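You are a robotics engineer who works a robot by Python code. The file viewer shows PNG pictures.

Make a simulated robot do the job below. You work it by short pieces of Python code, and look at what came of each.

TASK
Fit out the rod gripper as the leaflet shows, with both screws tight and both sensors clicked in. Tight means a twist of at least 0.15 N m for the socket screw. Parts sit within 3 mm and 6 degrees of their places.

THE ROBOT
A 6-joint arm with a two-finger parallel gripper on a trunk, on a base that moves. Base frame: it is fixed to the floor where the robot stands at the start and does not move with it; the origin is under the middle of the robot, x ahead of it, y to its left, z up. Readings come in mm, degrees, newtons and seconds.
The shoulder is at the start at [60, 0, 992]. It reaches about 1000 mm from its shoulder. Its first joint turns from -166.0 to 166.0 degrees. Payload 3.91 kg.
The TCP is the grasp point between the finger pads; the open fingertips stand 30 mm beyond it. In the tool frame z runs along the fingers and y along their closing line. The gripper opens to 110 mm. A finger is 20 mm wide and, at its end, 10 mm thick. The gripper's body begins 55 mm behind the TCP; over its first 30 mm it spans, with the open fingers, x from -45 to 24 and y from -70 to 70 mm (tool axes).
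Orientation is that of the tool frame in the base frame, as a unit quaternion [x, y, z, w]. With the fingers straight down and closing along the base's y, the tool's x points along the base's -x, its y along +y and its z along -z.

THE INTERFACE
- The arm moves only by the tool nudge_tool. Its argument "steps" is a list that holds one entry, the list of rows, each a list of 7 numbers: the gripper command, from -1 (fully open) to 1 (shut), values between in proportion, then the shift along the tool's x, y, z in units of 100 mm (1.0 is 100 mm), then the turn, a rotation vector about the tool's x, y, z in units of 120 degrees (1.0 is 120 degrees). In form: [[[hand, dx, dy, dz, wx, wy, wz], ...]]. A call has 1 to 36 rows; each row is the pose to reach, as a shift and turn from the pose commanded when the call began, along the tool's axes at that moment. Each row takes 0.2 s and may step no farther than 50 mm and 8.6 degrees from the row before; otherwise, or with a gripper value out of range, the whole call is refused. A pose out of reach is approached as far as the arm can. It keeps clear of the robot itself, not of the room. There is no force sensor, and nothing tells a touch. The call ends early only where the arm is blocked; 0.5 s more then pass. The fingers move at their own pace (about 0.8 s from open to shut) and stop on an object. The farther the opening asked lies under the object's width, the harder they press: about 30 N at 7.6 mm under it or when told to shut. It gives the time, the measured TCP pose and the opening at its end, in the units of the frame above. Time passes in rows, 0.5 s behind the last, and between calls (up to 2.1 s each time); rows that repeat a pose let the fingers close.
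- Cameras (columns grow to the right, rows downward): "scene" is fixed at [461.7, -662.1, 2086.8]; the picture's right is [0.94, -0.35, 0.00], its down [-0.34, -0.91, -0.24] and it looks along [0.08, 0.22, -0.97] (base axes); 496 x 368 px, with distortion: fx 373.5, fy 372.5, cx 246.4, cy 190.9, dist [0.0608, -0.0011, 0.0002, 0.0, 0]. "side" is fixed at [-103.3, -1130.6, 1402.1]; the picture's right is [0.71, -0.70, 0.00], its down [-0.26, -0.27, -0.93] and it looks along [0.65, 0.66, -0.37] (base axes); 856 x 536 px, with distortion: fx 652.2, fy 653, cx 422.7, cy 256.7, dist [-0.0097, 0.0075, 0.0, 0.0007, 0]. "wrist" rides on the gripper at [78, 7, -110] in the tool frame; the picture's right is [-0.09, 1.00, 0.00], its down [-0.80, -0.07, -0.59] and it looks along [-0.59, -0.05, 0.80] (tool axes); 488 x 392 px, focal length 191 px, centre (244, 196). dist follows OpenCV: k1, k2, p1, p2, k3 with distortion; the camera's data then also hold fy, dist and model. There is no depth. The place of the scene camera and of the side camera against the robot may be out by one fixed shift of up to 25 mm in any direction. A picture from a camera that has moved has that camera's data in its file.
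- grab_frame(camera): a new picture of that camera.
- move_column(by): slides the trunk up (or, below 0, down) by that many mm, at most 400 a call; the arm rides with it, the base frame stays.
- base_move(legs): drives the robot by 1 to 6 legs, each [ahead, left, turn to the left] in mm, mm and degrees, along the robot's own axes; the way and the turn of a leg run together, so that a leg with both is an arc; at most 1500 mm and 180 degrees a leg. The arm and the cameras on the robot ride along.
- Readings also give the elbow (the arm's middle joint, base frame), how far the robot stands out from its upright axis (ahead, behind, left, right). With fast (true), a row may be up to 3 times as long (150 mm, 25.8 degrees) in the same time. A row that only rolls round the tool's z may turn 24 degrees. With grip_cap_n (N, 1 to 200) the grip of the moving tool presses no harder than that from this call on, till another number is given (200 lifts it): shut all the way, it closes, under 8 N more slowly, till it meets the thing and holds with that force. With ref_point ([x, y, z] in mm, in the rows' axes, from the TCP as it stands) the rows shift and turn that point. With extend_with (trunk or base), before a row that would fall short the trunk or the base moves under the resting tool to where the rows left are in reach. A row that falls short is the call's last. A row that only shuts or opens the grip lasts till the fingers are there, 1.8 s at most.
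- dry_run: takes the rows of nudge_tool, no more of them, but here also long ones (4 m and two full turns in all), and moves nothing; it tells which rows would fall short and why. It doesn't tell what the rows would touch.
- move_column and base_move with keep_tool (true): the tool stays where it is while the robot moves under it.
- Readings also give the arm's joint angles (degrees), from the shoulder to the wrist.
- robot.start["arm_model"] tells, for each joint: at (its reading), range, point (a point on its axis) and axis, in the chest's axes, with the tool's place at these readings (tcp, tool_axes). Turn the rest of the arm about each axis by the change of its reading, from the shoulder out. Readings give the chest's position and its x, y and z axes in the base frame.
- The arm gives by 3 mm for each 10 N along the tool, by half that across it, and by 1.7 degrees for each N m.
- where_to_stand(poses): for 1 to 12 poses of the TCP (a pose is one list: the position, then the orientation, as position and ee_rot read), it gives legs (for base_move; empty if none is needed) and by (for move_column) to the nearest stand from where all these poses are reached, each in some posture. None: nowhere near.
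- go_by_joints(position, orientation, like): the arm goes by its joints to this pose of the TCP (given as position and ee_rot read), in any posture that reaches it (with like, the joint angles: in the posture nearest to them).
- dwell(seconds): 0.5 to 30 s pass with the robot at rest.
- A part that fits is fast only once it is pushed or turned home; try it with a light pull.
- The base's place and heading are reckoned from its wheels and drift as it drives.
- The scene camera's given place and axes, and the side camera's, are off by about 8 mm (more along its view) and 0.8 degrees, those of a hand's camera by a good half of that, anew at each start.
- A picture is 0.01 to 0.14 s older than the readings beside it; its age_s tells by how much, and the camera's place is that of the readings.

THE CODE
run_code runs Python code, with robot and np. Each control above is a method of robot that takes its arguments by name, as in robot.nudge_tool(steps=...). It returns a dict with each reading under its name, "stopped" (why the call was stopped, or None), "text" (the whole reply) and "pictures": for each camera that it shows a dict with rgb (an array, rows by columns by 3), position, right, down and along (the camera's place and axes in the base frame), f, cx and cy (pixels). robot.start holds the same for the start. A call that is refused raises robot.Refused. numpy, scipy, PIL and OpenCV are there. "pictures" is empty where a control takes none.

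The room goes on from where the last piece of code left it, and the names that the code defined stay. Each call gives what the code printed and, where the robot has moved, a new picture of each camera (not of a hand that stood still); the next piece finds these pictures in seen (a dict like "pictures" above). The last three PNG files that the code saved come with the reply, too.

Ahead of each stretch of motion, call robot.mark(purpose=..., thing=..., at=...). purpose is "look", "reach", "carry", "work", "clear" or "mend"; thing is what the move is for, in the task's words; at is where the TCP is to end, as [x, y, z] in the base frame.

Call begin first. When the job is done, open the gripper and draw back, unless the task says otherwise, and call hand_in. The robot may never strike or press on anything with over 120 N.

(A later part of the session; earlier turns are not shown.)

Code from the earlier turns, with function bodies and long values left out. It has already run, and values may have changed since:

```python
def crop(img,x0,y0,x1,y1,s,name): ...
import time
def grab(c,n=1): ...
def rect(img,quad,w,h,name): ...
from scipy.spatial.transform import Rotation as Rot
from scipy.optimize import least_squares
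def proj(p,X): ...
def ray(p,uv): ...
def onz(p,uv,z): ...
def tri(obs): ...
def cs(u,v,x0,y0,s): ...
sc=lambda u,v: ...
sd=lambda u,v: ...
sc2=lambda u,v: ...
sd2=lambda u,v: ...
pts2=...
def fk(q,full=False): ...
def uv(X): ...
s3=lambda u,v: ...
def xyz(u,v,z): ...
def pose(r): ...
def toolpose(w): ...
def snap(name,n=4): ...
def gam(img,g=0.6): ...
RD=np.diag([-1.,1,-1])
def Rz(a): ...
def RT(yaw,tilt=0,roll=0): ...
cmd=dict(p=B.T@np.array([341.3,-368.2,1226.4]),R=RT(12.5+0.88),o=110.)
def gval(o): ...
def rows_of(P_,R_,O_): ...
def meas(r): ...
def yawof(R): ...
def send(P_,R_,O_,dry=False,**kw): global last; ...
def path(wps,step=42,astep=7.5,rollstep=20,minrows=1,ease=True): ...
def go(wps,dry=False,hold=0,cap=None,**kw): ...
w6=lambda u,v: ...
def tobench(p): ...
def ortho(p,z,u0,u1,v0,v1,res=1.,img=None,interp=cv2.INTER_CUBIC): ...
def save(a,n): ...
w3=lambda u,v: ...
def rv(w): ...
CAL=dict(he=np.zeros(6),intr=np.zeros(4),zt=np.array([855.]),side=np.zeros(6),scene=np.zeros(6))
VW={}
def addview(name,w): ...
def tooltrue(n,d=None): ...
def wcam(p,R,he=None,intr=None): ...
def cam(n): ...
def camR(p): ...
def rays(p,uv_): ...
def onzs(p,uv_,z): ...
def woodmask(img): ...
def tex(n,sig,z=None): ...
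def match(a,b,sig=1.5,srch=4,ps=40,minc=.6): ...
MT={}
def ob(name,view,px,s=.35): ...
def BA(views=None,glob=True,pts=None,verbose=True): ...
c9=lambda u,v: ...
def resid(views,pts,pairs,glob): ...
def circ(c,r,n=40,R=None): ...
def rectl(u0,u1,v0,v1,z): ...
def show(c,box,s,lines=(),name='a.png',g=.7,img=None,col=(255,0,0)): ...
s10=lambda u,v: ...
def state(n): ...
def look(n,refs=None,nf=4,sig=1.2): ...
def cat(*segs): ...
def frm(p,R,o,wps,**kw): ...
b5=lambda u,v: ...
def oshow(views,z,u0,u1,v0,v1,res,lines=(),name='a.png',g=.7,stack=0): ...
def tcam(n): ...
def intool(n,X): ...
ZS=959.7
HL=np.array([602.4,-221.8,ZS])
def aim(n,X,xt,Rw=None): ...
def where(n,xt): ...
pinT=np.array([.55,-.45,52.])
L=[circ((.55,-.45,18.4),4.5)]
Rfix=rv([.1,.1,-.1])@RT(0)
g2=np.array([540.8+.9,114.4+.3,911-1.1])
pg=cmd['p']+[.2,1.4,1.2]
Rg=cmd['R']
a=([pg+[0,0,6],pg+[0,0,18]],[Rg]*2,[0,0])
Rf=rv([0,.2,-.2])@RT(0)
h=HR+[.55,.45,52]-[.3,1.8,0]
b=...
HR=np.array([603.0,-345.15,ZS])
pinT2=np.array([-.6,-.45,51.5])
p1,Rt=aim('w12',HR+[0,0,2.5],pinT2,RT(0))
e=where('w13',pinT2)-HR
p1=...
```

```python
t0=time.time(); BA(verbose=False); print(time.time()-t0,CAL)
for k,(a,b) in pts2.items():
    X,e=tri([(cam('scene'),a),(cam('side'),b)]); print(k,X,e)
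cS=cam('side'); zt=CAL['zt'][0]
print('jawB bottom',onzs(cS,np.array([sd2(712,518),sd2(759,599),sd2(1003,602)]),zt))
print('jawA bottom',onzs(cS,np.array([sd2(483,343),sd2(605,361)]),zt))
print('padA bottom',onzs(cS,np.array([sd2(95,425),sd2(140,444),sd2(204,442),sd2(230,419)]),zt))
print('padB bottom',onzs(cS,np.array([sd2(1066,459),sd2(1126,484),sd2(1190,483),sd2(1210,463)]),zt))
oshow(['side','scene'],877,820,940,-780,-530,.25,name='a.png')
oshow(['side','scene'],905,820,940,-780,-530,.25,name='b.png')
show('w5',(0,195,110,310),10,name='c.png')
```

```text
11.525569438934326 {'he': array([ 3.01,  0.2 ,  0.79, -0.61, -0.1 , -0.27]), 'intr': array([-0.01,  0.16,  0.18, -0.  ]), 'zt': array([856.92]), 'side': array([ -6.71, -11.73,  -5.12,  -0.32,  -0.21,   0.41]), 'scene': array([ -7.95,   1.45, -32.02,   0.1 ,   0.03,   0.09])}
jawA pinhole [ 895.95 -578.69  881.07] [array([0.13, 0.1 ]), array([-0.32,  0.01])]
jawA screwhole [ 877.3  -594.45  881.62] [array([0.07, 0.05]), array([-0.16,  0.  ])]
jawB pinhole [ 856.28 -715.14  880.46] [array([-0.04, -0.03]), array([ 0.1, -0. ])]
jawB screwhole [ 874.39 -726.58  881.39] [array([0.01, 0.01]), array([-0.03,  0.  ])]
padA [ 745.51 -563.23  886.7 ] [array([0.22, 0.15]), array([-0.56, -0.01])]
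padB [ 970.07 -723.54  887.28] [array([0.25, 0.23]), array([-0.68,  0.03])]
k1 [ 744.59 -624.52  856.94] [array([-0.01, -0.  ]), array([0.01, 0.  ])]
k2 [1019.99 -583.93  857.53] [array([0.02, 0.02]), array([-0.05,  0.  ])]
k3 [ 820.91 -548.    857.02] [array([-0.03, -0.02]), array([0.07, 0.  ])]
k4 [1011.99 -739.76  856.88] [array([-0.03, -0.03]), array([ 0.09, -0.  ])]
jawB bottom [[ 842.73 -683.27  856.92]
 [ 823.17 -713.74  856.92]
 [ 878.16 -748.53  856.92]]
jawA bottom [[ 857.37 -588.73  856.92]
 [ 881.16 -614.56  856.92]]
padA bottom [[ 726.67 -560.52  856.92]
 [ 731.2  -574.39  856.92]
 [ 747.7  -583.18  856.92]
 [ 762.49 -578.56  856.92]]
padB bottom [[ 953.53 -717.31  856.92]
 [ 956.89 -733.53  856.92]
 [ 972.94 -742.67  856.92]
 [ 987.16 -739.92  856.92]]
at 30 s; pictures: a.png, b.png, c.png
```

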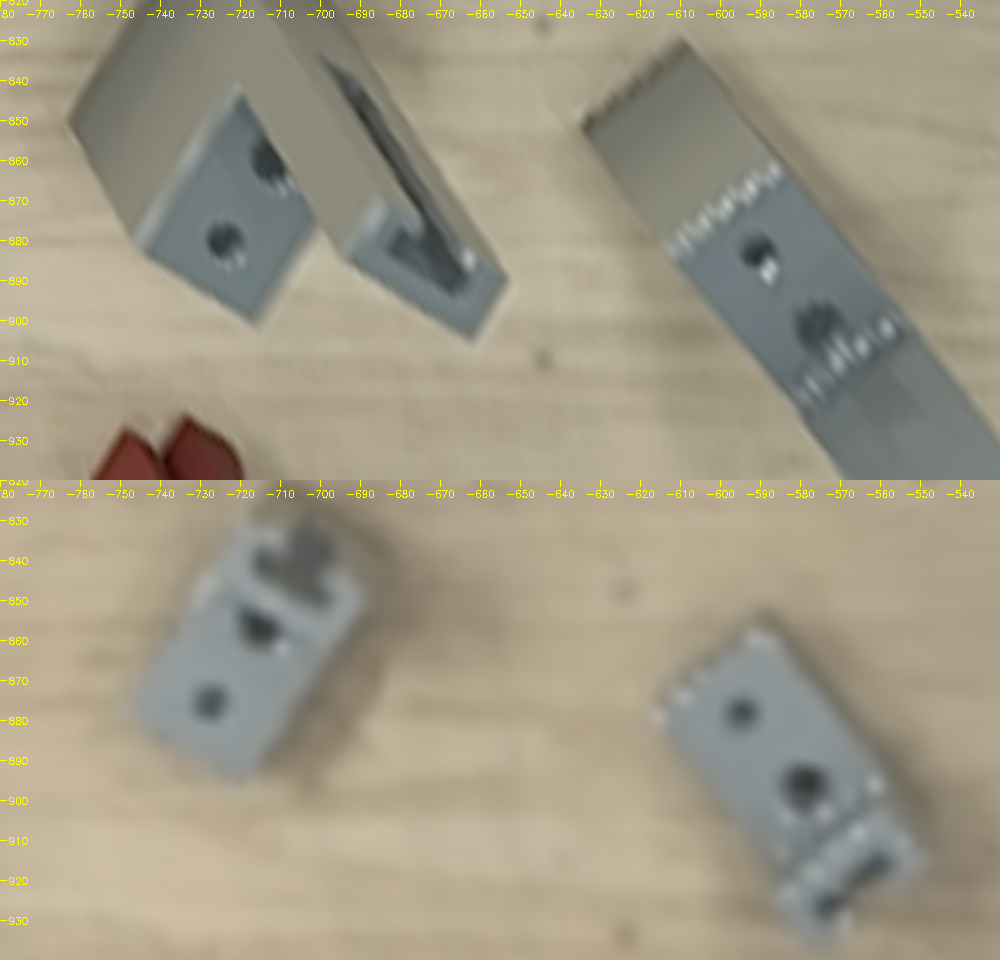

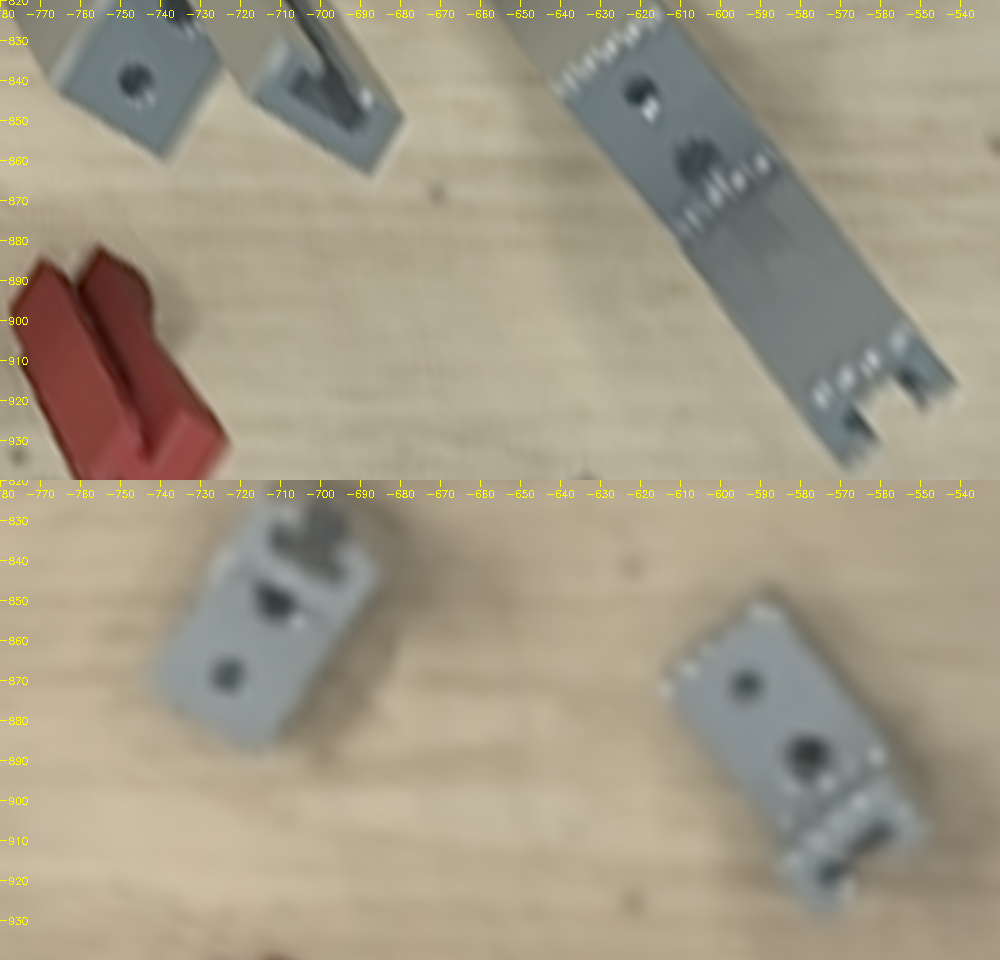

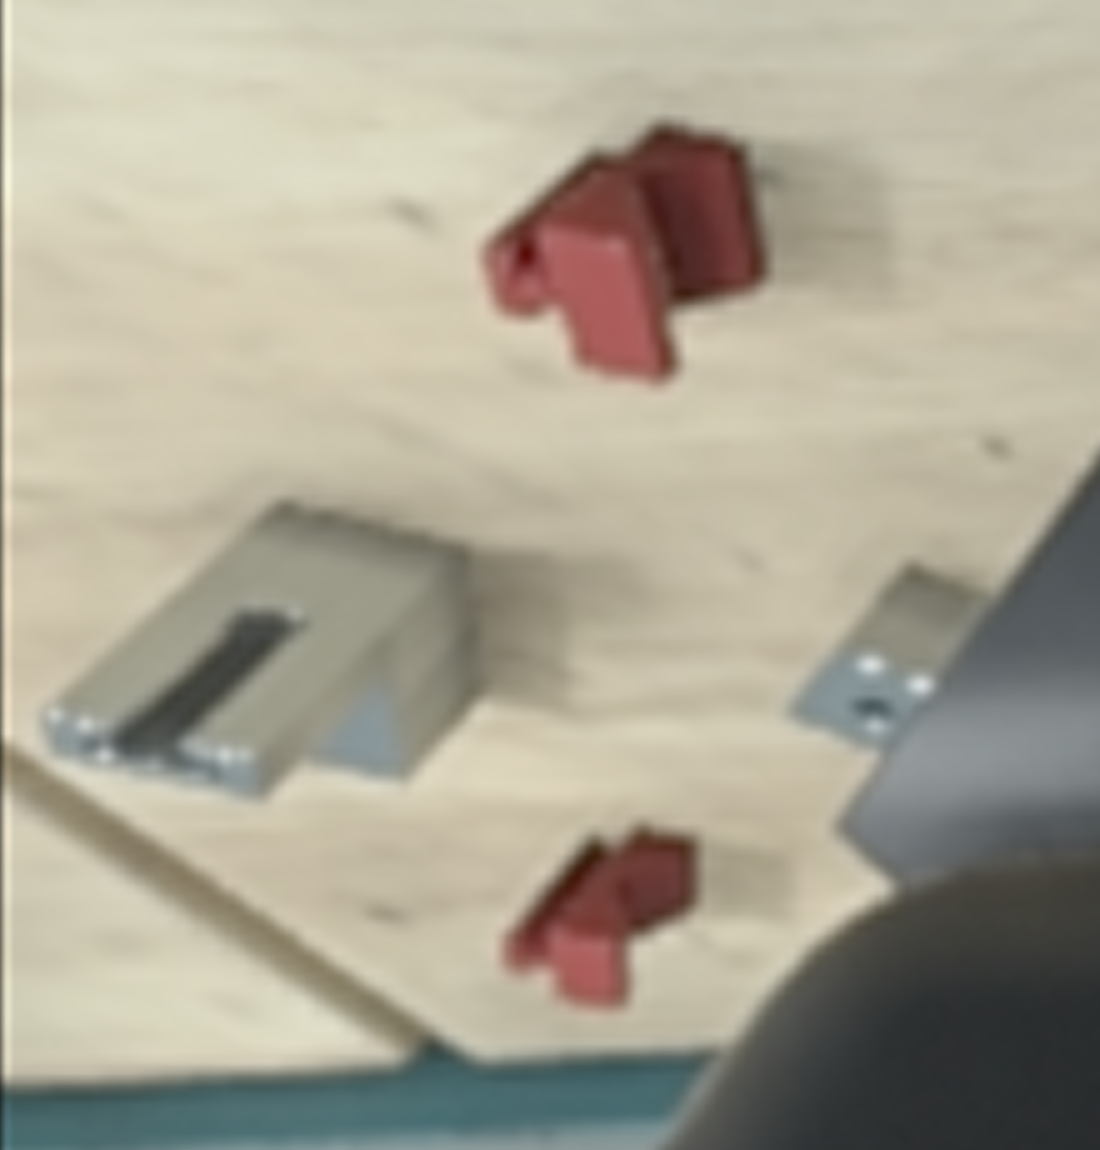

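```python
robot.mark(purpose='clear',thing='second dowel pin',at=xyz(602.3,-345,1020).tolist())
p1=cmd['p']+[0,0,6.8]; Rt=cmd['R']
send([p1,p1],[Rt]*2,[0,30])
robot.mark(purpose='reach',thing='first jaw',at=xyz(896,-578.7,895).tolist())
go([(p1+[0,0,26],Rt,30),((700,-460,1025),RT(16),50),((870,-572,985),RT(40),62),((895,-579,960),RT(42.7),62)])
w=snap('w15'); addview('w15',w)
def reg(n,refs,sig=1.3):
    for it in range(2):
        for a in refs:
            if (a,n) in MT: del MT[(a,n)]
            m=match(a,n,2.5 if a=='scene' else 1.6 if a=='side' else sig if cam(a)['position'][2]<1250 else 2,srch=5 if it==0 else 3)
            if m: MT[(a,n)]=m
            if it==1: print('  match',a,0 if not m else (len(m['a']),np.median(np.abs(m['d']),0)))
        s=BA([n],glob=False,verbose=False)
    print('  sd',np.sqrt(np.diag(np.linalg.pinv(s.jac.T@s.jac))))
    return state(n)
reg('w15',['side','scene','w1','w12','w5'])
show('w15',(170,110,320,235),9)
```

```text
n=2 t=31.2 cmd=[ 602.46 -344.55  992.82] meas-cmd=[-1.1   0.76  0.68] rot=[-0.21 -0.05 -0.07] open=29.8 q=[-24.8, 34.7, 0.0, 100.1, 0.0, 45.2, 38.3] stop=None
n=13 t=35.1 cmd=[ 895. -579.  960.] meas-cmd=[ 0.87 -0.54 -2.1 ] rot=[ 0.31 -0.1   0.18] open=61.4 q=[9.9, 61.4, 0.0, 52.5, 0.2, 65.9, -39.4] stop=None
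  match side (48, array([0.06, 0.11]))
  match scene (65, array([0.12, 0.21]))
  match w1 (13, array([0.24, 0.3 ]))
  match w12 (7, array([0.03, 0.15]))
  match w5 (14, array([0.03, 0.06]))
  sd [0.07 0.05 0.06 0.02 0.03 0.01]
w15 true [ 894.72 -580.8   958.8 ] true-cmd [-0.28 -1.8  -1.2 ] rot-cmd [ 0.24 -0.13  0.14] d [-0.39 -0.35  0.81  0.06 -0.08 -0.12] meas-true [ 1.15  1.27 -0.9 ]
at 35 s; pictures: scene, wrist, side, a.png
```

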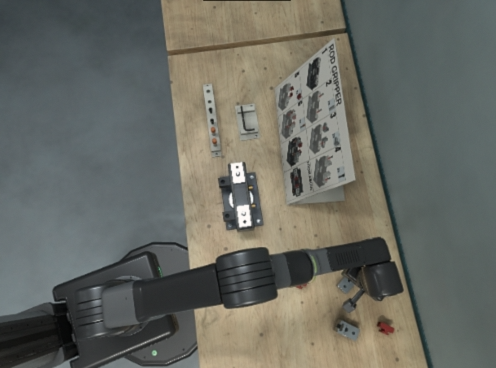

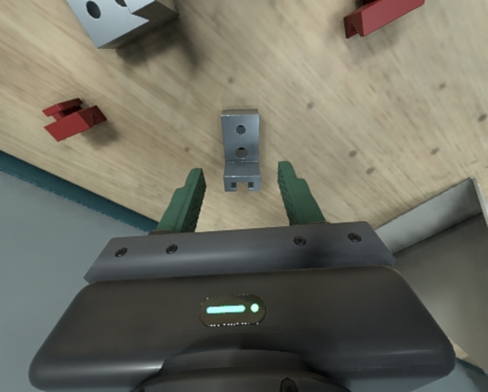

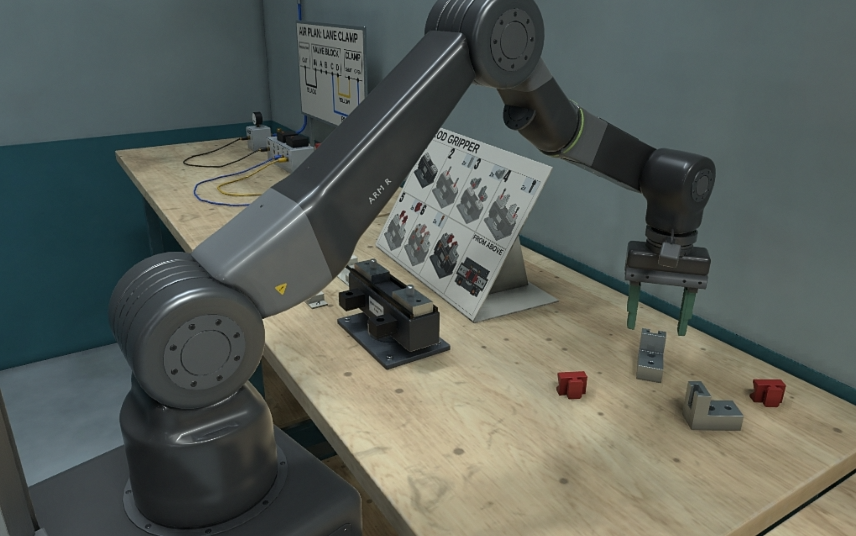

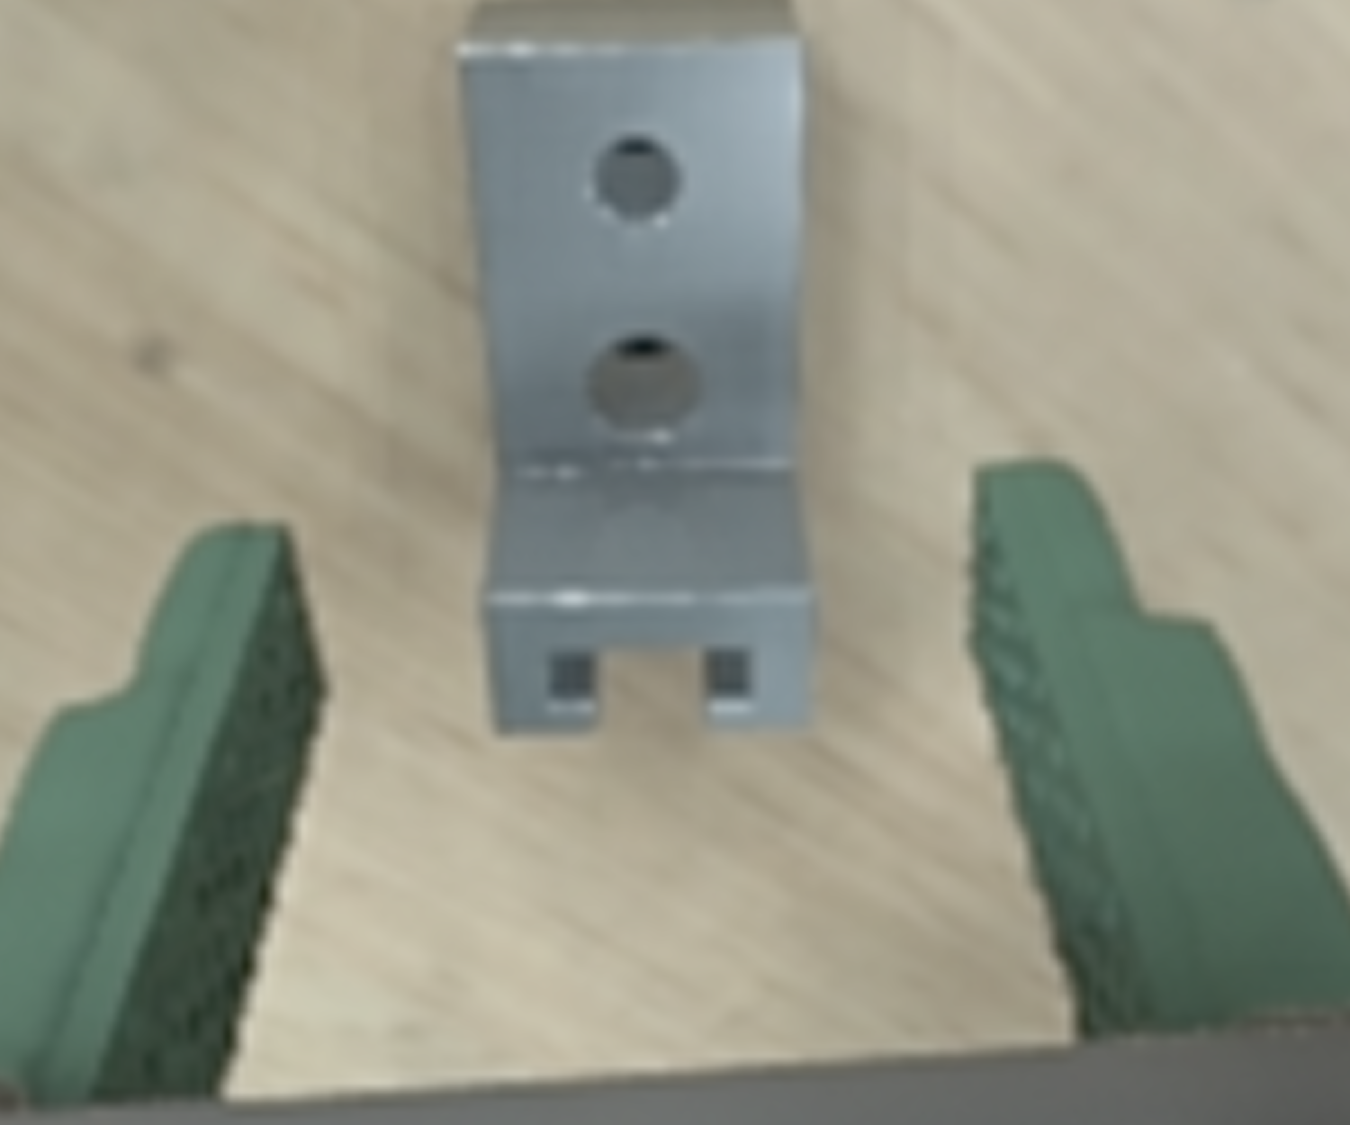

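```python
j9=lambda u,v:cs(u,v,170,110,9)
def jpts(d):
    xb,xu,xf,hw,h1,h2,xs=d
    return dict(hb_l=(xb,hw,0),hb_r=(xb,-hw,0),ht_l=(xb,hw,h1),ht_r=(xb,-hw,h1),in_l=(xu,hw,h1),in_r=(xu,-hw,h1),ub_l=(xu,hw,h2),ub_r=(xu,-hw,h2),uf_l=(xf,hw,h2),uf_r=(xf,-hw,h2),fb_l=(xf,hw,0),fb_r=(xf,-hw,0),pin=(0,0,h1),scr=(xs,0,h1))
oA=[('w15','ht_r',j9(459,47)),('w15','ht_l',j9(803,39)),('w15','in_r',j9(499,472)),('w15','in_l',j9(796,463)),('w15','ub_r',j9(485,598)),('w15','ub_l',j9(815,594)),('w15','uf_r',j9(497,735)),('w15','uf_l',j9(813,729)),('w15','pin',j9(644,385)),('w15','scr',j9(638,179)),
 ('side','hb_l',sd2(483,343)),('side','hb_r',sd2(605,361)),('side','ht_l',sd2(490,278)),('side','ht_r',sd2(616,296)),('side','ub_l',sd2(507,116)),('side','ub_r',sd2(629,133)),('side','uf_l',sd2(512,91)),('side','uf_r',sd2(631,108)),('side','pin',sd2(556,225)),('side','scr',sd2(555,264))]
oB=[('side','fb_r',sd2(712,518)),('side','fb_l',sd2(759,599)),('side','hb_l',sd2(1003,602)),('side','ht_l',sd2(1016,529)),('side','ht_r',sd2(963,451)),('side','in_l',sd2(838,528)),('side','ub_l',sd2(855,431)),('side','uf_l',sd2(787,430)),('side','uf_r',sd2(742,355)),('side','ub_r',sd2(805,355)),('side','scr',sd2(939,489)),
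 ('scene','scr',sc2(661,704)),('w5','fb_l',cs(283,503,0,195,10)),('w5','fb_r',cs(472,551,0,195,10)),('w5','uf_l',cs(42,711,0,195,10)),('w5','ub_r',cs(266,798,0,195,10)),('w5','ht_r',cs(408,779,0,195,10))]
CC={n:cam(n) for n in('w15','side','scene','w5')}
def f(x):
    m=jpts(x[6:]); r=[]
    for o,ps in((oA,x[:3]),(oB,x[3:6])):
        for v,k,px in o: r.append(proj(CC[v],np.array([ps[0],ps[1],CAL['zt'][0]])+Rz(ps[2])@m[k])[0]-px)
    return np.concatenate(r)
s=least_squares(f,[896,-579,42.7,856,-715,147.7,-38,10,26,18,24,54,-24]); print(s.x,np.abs(s.fun).max(),s.fun.std())
JD=s.x[6:]; JA_=s.x[:3]; JB_=s.x[3:6]
def jawlines(d=None):
    m=jpts(JD if d is None else d); g=lambda *k:np.array([m[i] for i in k],float)
    return [g('hb_l','hb_r','ht_r','in_r','ub_r','uf_r','uf_l','ub_l','in_l','ht_l','hb_l'),g('ht_l','ht_r'),g('in_l','in_r'),g('ub_l','ub_r'),g('uf_l','fb_l','fb_r','uf_r'),g('hb_l','fb_l'),g('hb_r','fb_r'),circ(m['pin'],6.5),circ(m['scr'],4.5)]
def put(Ls,p,R): return [l@R.T+np.asarray(p,float) for l in Ls]
zt=CAL['zt'][0]
show('w15',(200,100,280,200),12,put(jawlines(),[*JA_[:2],zt],Rz(JA_[2])))
show('side',(620,320,760,440),9,put(jawlines(),[*JA_[:2],zt],Rz(JA_[2]))+put(jawlines(),[*JB_[:2],zt],Rz(JB_[2])),'b.png')
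```

```text
[ 896.14 -578.95   39.62  855.44 -713.52  147.27  -37.43   10.46   27.74   17.68   23.6    53.56  -23.75] 1.0882223005232277 0.28787762502962594
at 35 s; pictures: a.png, b.png
```

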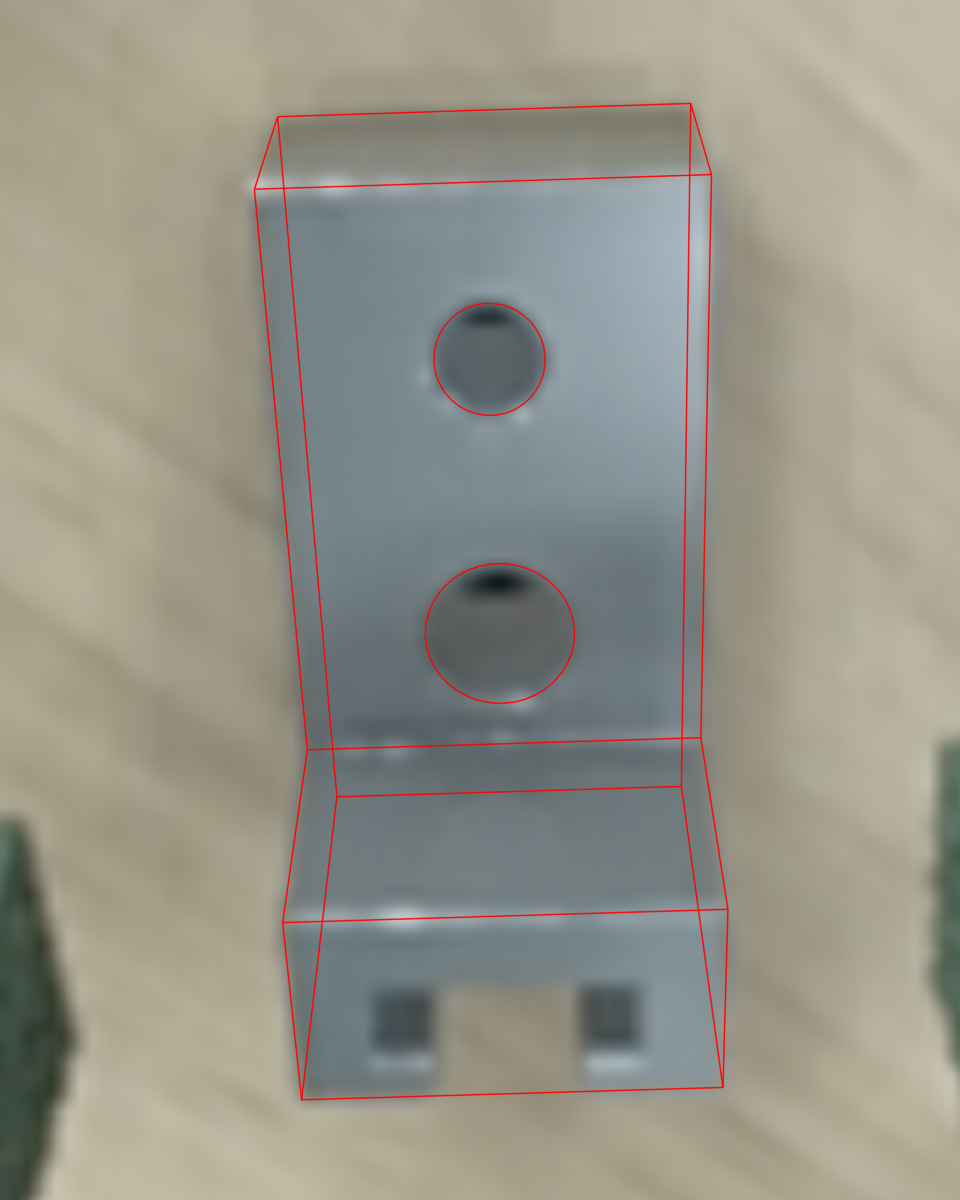

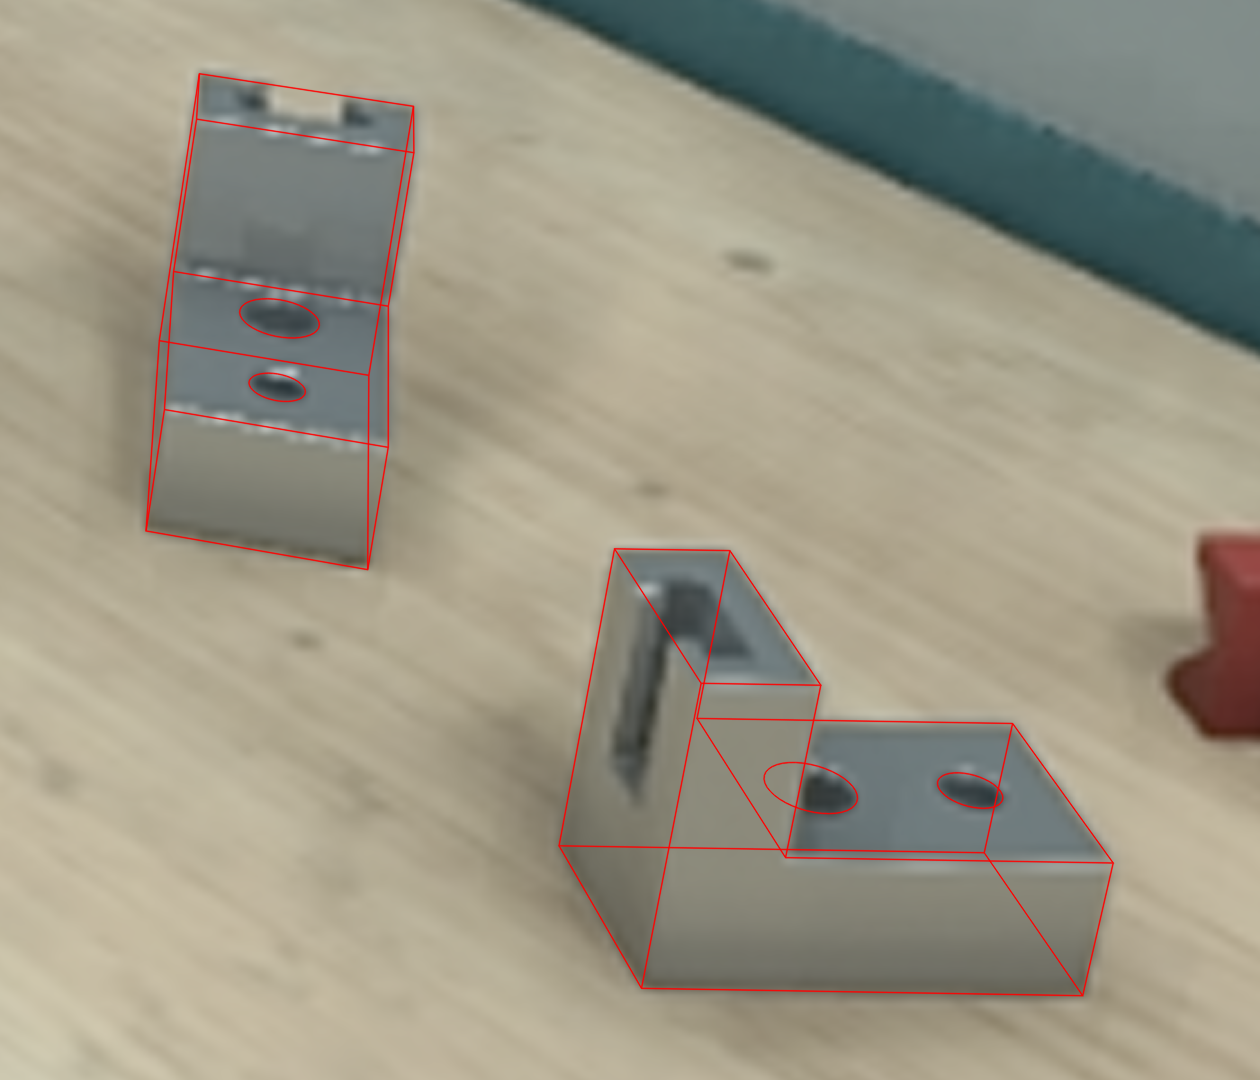

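```python
JD=np.array([-37.7,10.2,27.8,17.8,23.8,53.8,-24.])
Rg=RT(39.6); gT=np.array([*JA_[:2],zt+37.5])+Rz(39.6)@[3,0,0]
pg,Rc=aim('w15',gT,[0,0,0],Rg); pg=pg+[-.2,-.6,-1.5]
a=path([(pg+[0,0,35],Rc,52),(pg,Rc,50)],step=22)
send(*cat(a,([pg,pg],[Rc]*2,[50,0])))
look('w16',['w15','side','scene'])
show('w16',(190,110,295,225),10,put(jawlines(),[*JA_[:2],zt],Rz(JA_[2])))
```

```text
n=6 t=37.3 cmd=[ 898.53 -575.83  894.12] meas-cmd=[ 0.65  1.23 -0.02] rot=[-0.02  0.12  0.23] open=35.9 q=[9.4, 67.2, 0.0, 52.0, -0.3, 60.9, -35.6] stop=None
  match w15 (40, array([0.03, 0.06]))
  match side (27, array([0.03, 0.12]))
  match scene (39, array([0.1 , 0.16]))
  sd [0.03 0.03 0.02 0.01 0.02 0.01]
w16 true [ 898.05 -576.95  894.28] true-cmd [-0.48 -1.12  0.15] rot-cmd [0.04 0.07 0.22] d [-1.7  -0.21  0.08  0.06 -0.06 -0.09] meas-true [ 1.13  2.35 -0.18]
at 37 s; pictures: scene, wrist, side, a.png
```

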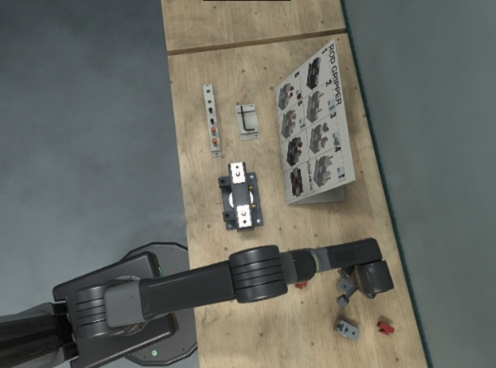

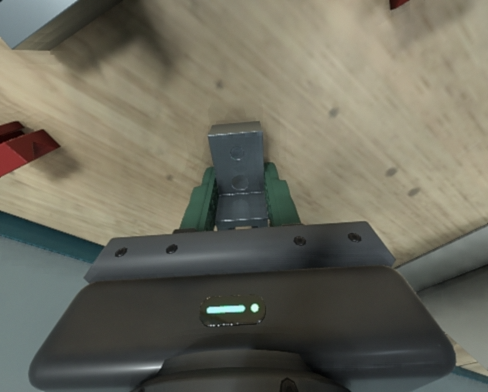

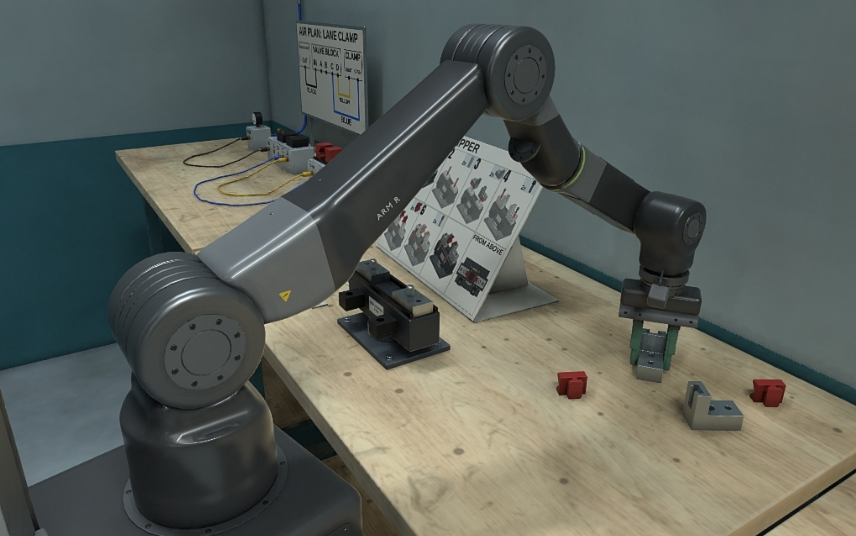

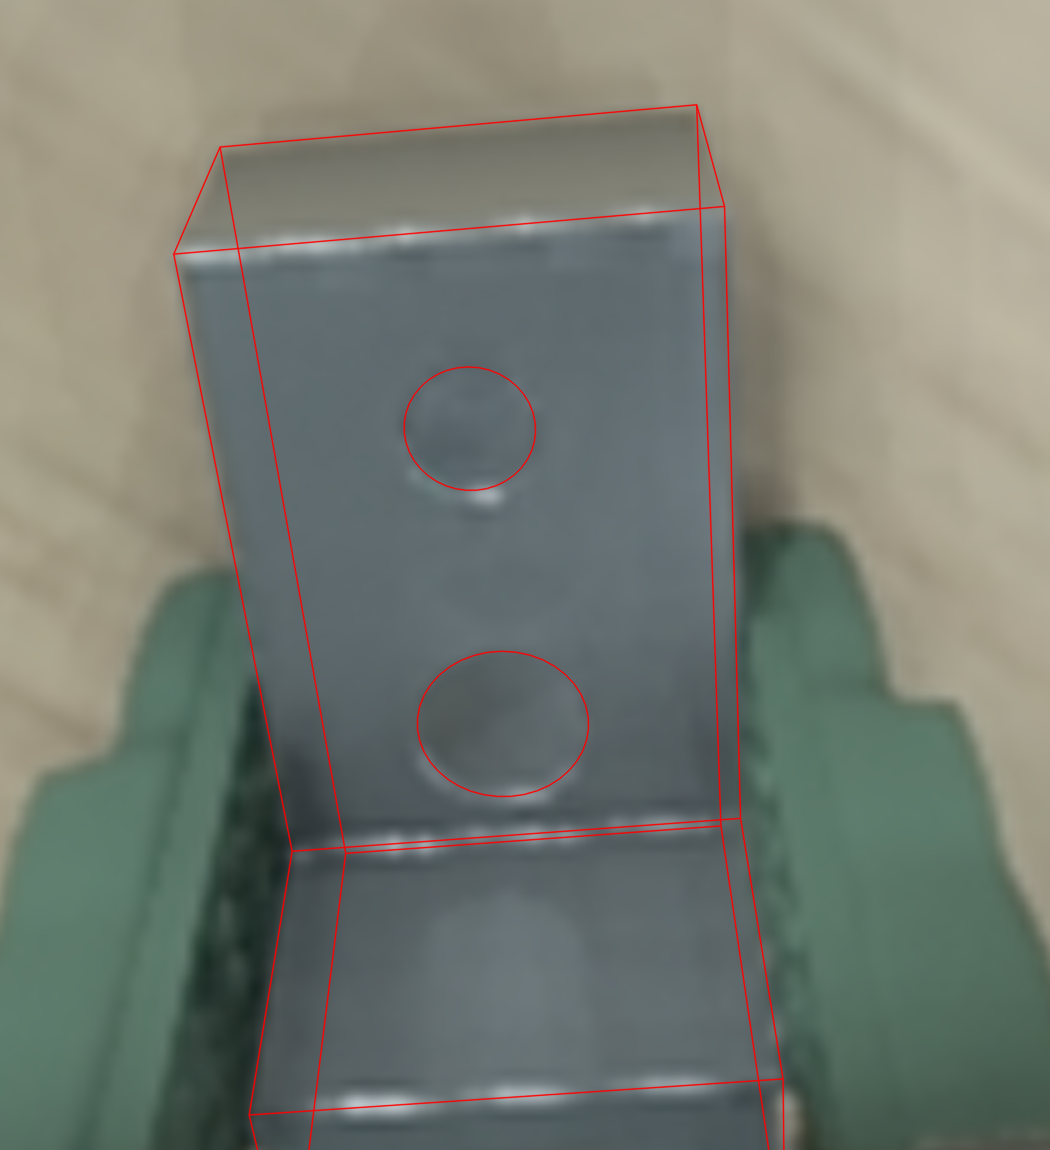

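```python
def rel(n,p,R): pt,Rt=tooltrue(n); return (np.asarray(p,float)-pt)@Rt, Rt.T@R
JTp,JTR=rel('w16',[*JA_[:2],zt],Rz(JA_[2])); print(JTp,Rot.from_matrix(JTR@RD).as_rotvec(degrees=True))
print('pins', where('w9',[.55,-.45,30]), where('w14',[-.6,-.45,30]))
AX=90+np.degrees(np.arctan2(HR[0]-HL[0],HL[1]-HR[1])); print(AX)
robot.mark(purpose='carry',thing='first jaw',at=xyz(602.4,-224.7,997).tolist())
Rp=Rz(AX-180)@JTR.T; pp=HL-Rp@JTp
p0=cmd['p'].copy()
go([(p0+[0,0,14],cmd['R'],0),(p0+[-18,14,60],RT(32),0),((715,-430,1025),RT(-25),0),((618,-270,1038),RT(-75),0),(pp+[0,-1,32],Rp,0),(pp+[0,-1,22],Rp,0)],hold=1)
look('w17',['w5','w6','w12','w1','side'])
p,R=tooltrue('w17')
show('w17',(170,90,310,235),8,put(put(jawlines(),JTp,JTR),p,R)+[(circ(HL+[0,0,15.3],6),(0,255,0)),(rectl(584.4,620.4,-247.8,-183.8,ZS),(0,255,0))])
```

```text
[ 2.55 -0.31 37.37] [-0.01 -0.29  0.06]
pins [ 602.13 -222.91  963.36] [ 602.77 -345.82  963.44]
90.27869636467102
n=20 t=42.1 cmd=[ 602.73 -225.54 1019.05] meas-cmd=[1.49 1.   0.75] rot=[-0.31  0.15  0.07] open=35.9 q=[-35.4, 38.7, 0.0, 86.3, 0.1, 55.0, 138.2] stop=None
  match w5 (19, array([0.03, 0.08]))
  match w6 (17, array([0.06, 0.13]))
  match w12 (10, array([0.09, 0.1 ]))
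  match w1 (38, array([0.05, 0.16]))
  match side (35, array([0.04, 0.16]))
  sd [0.05 0.06 0.03 0.02 0.01 0.01]
w17 true [ 606.05 -223.48 1020.7 ] true-cmd [3.32 2.06 1.65] rot-cmd [-0.31  0.02  0.12] d [ 3.28  0.65  0.03 -0.12 -0.01 -0.02] meas-true [-1.83 -1.06 -0.9 ]
at 42 s; pictures: scene, wrist, side, a.png
```

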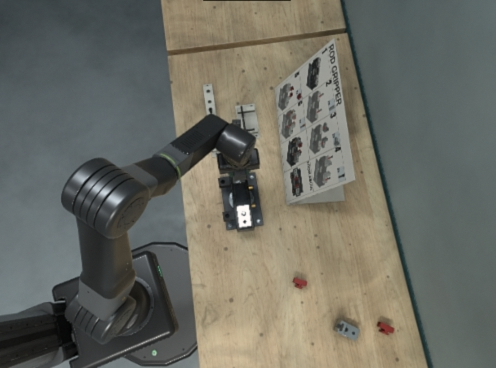

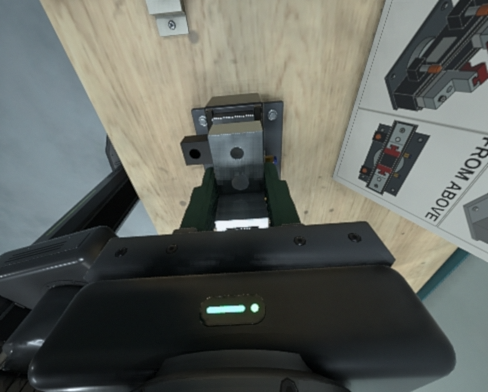

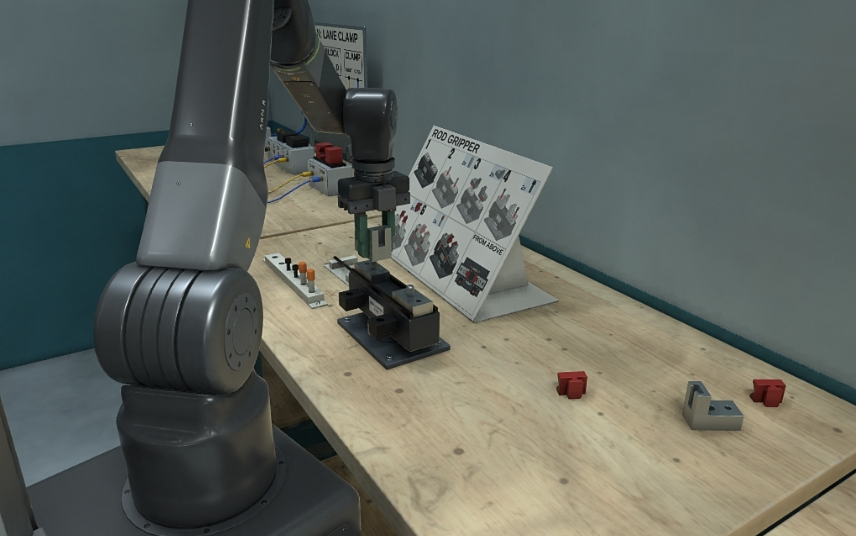

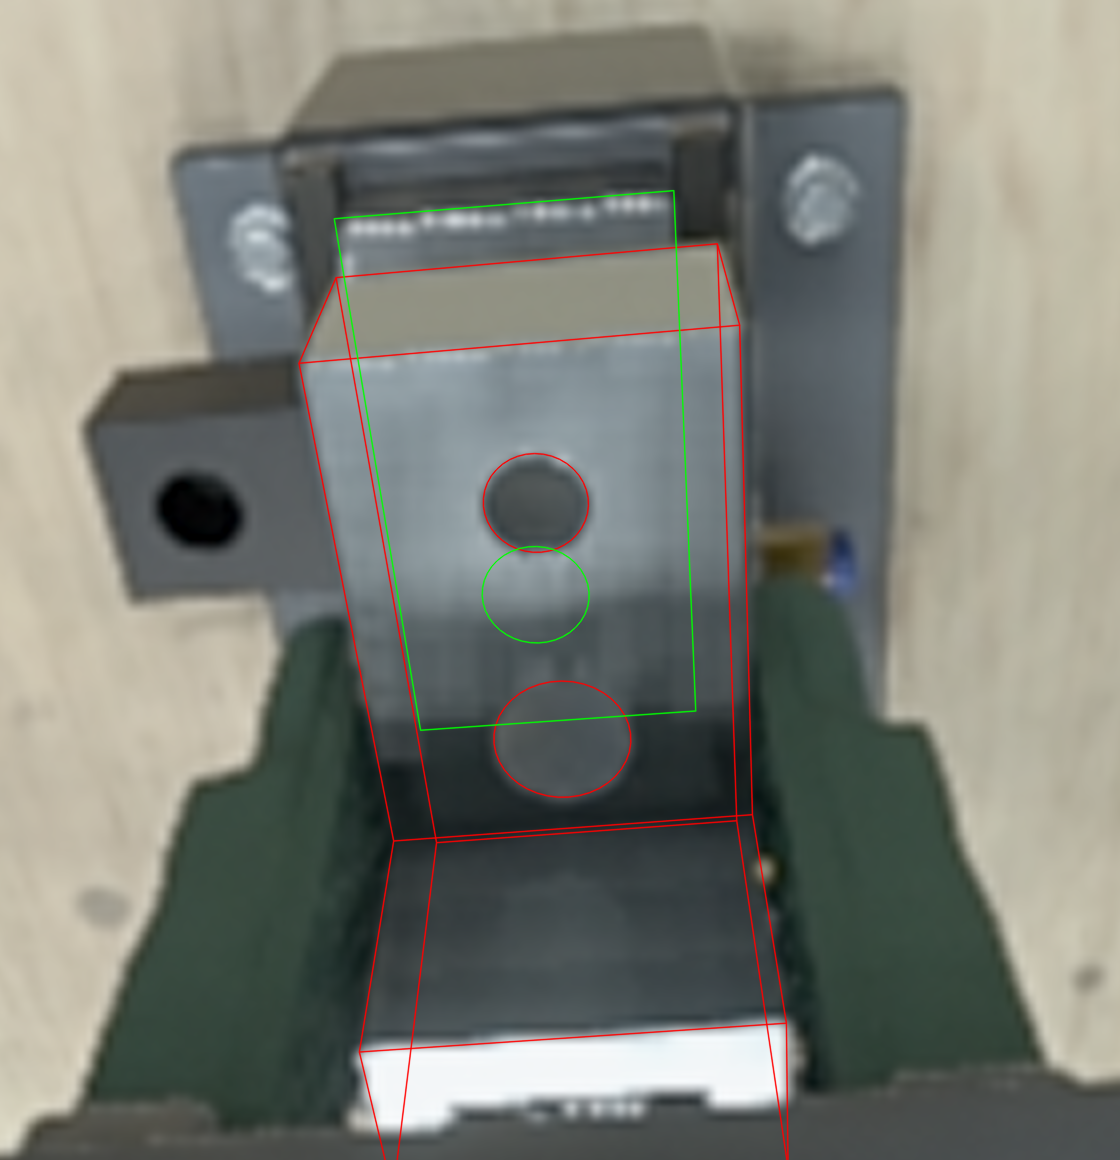

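```python
old={n:tooltrue(n) for n in VW}
t0=time.time(); BA(verbose=False); print(time.time()-t0,CAL)
for n in VW: print(n,VW[n]['d'],tooltrue(n)[0]-old[n][0], 'true-cmd',tooltrue(n)[0]-VW[n]['cmd']['p'])
print('pins', where('w9',[.55,-.45,30]), where('w14',[-.6,-.45,30]))
def carry_pt(n,X): 
    p0,R0=old[n]; p1,R1=tooltrue(n); return p1+R1@(R0.T@(np.asarray(X,float)-p0))
```

```text
15.453209638595581 {'he': array([ 3.6 ,  0.28,  0.26, -0.61, -0.11, -0.29]), 'intr': array([-0.02,  0.06,  0.06, -0.  ]), 'zt': array([857.46]), 'side': array([ -7.01, -12.12,  -4.28,  -0.32,  -0.22,   0.44]), 'scene': array([ -8.91,   2.1 , -30.89,   0.08,  -0.  ,   0.13])}
w1 [0.1  0.79 0.18 0.02 0.04 0.05] [-0.08 -0.1  -0.11] true-cmd [-123.38 -351.36  241.26]
w2 [ 0.66 -0.36  0.58 -0.01 -0.    0.01] [-0.22 -0.06 -0.1 ] true-cmd [-2.16 -2.43 -0.4 ]
w3 [ 0.39 -0.95  0.51 -0.06 -0.02 -0.08] [-0.2  -0.02 -0.07] true-cmd [-0.93 -0.54  0.68]
w4 [-0.55 -0.87 -0.62  0.03  0.06  0.04] [-0.2  -0.02 -0.07] true-cmd [-0.46 -0.32  1.22]
w5 [-0.03 -0.17 -0.42 -0.05  0.01 -0.02] [-0.07 -0.04 -0.06] true-cmd [ 0.22  2.67 -1.76]
w6 [-0.22 -0.19  0.27  0.04  0.01  0.06] [-0.06 -0.04 -0.06] true-cmd [0.64 1.11 0.31]
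w7 [ 0.4   0.2  -0.56 -0.02  0.04 -0.05] [-0.06 -0.04 -0.06] true-cmd [0.28 0.64 1.11]
w8 [-0.57  0.62 -0.44  0.05  0.09  0.08] [-0.05 -0.03 -0.06] true-cmd [0.23 0.56 3.84]
w9 [-0.59  0.66 -0.37  0.06  0.08  0.08] [-0.05 -0.03 -0.06] true-cmd [0.22 0.57 7.83]
w10 [ 0.47 -1.25  0.35 -0.1   0.07  0.05] [-0.22 -0.03 -0.08] true-cmd [-0.64 -1.86 -0.71]
w11 [-1.49 -0.32 -0.19  0.12  0.05 -0.07] [-0.22 -0.03 -0.08] true-cmd [-1.53 -1.02 -0.61]
w12 [-0.22  0.65  0.   -0.04 -0.12  0.02] [ 0.01 -0.07 -0.05] true-cmd [ 0.14 -1.   -1.85]
w13 [ 0.17  0.7  -0.86 -0.06 -0.03  0.03] [ 0.02 -0.06 -0.05] true-cmd [-0.09 -1.18  0.77]
w14 [ 0.13 -0.15  0.71  0.07 -0.06 -0.01] [ 0.02 -0.06 -0.05] true-cmd [-0.27 -0.95  7.37]
w15 [ 0.02  0.07  0.83  0.03 -0.04 -0.1 ] [0.41 0.41 0.02] true-cmd [ 0.13 -1.39 -1.18]
w16 [-1.32  0.18  0.09  0.04 -0.03 -0.07] [0.38 0.4  0.01] true-cmd [-0.1  -0.72  0.16]
w17 [ 2.68  0.38  0.02 -0.09  0.01 -0.  ] [-0.59 -0.27 -0.02] true-cmd [2.72 1.79 1.63]
pins [ 602.07 -222.94  963.3 ] [ 602.78 -345.87  963.4 ]
at 42 s; pictures: none, as the robot has not moved
```

```python
zt=CAL['zt'][0]
JA_[:2]=carry_pt('w15',[*JA_[:2],zt])[:2]
JTp,JTR=rel('w16',[*JA_[:2],zt],Rz(JA_[2])); print(JTp)
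HL=np.array([602.4,-222.5,959.7]); HR=np.array([603.0,-346.0,959.7])
oshow(['w5','w12','w17'],ZS,578,626,-250,-170,.1,[circ(HL,6.5),circ(HL+[-.1,24,0],4.2),rectl(584.4,620.4,-248.5,-184.5,ZS)],'a.png')
oshow(['w5','w12','w17'],927,535,575,-255,-205,.11,[circ((552.9,-229.7,927),6.5)],'b.png',stack=1)
oshow(['w12','w13','w14'],ZS+15.3,588,618,-240,-205,.08,[circ(HL,6),circ(HL,4.5)],'c.png',stack=1)
```

```text
[ 2.58 -0.31 36.84]
at 42 s; pictures: a.png, b.png, c.png
```

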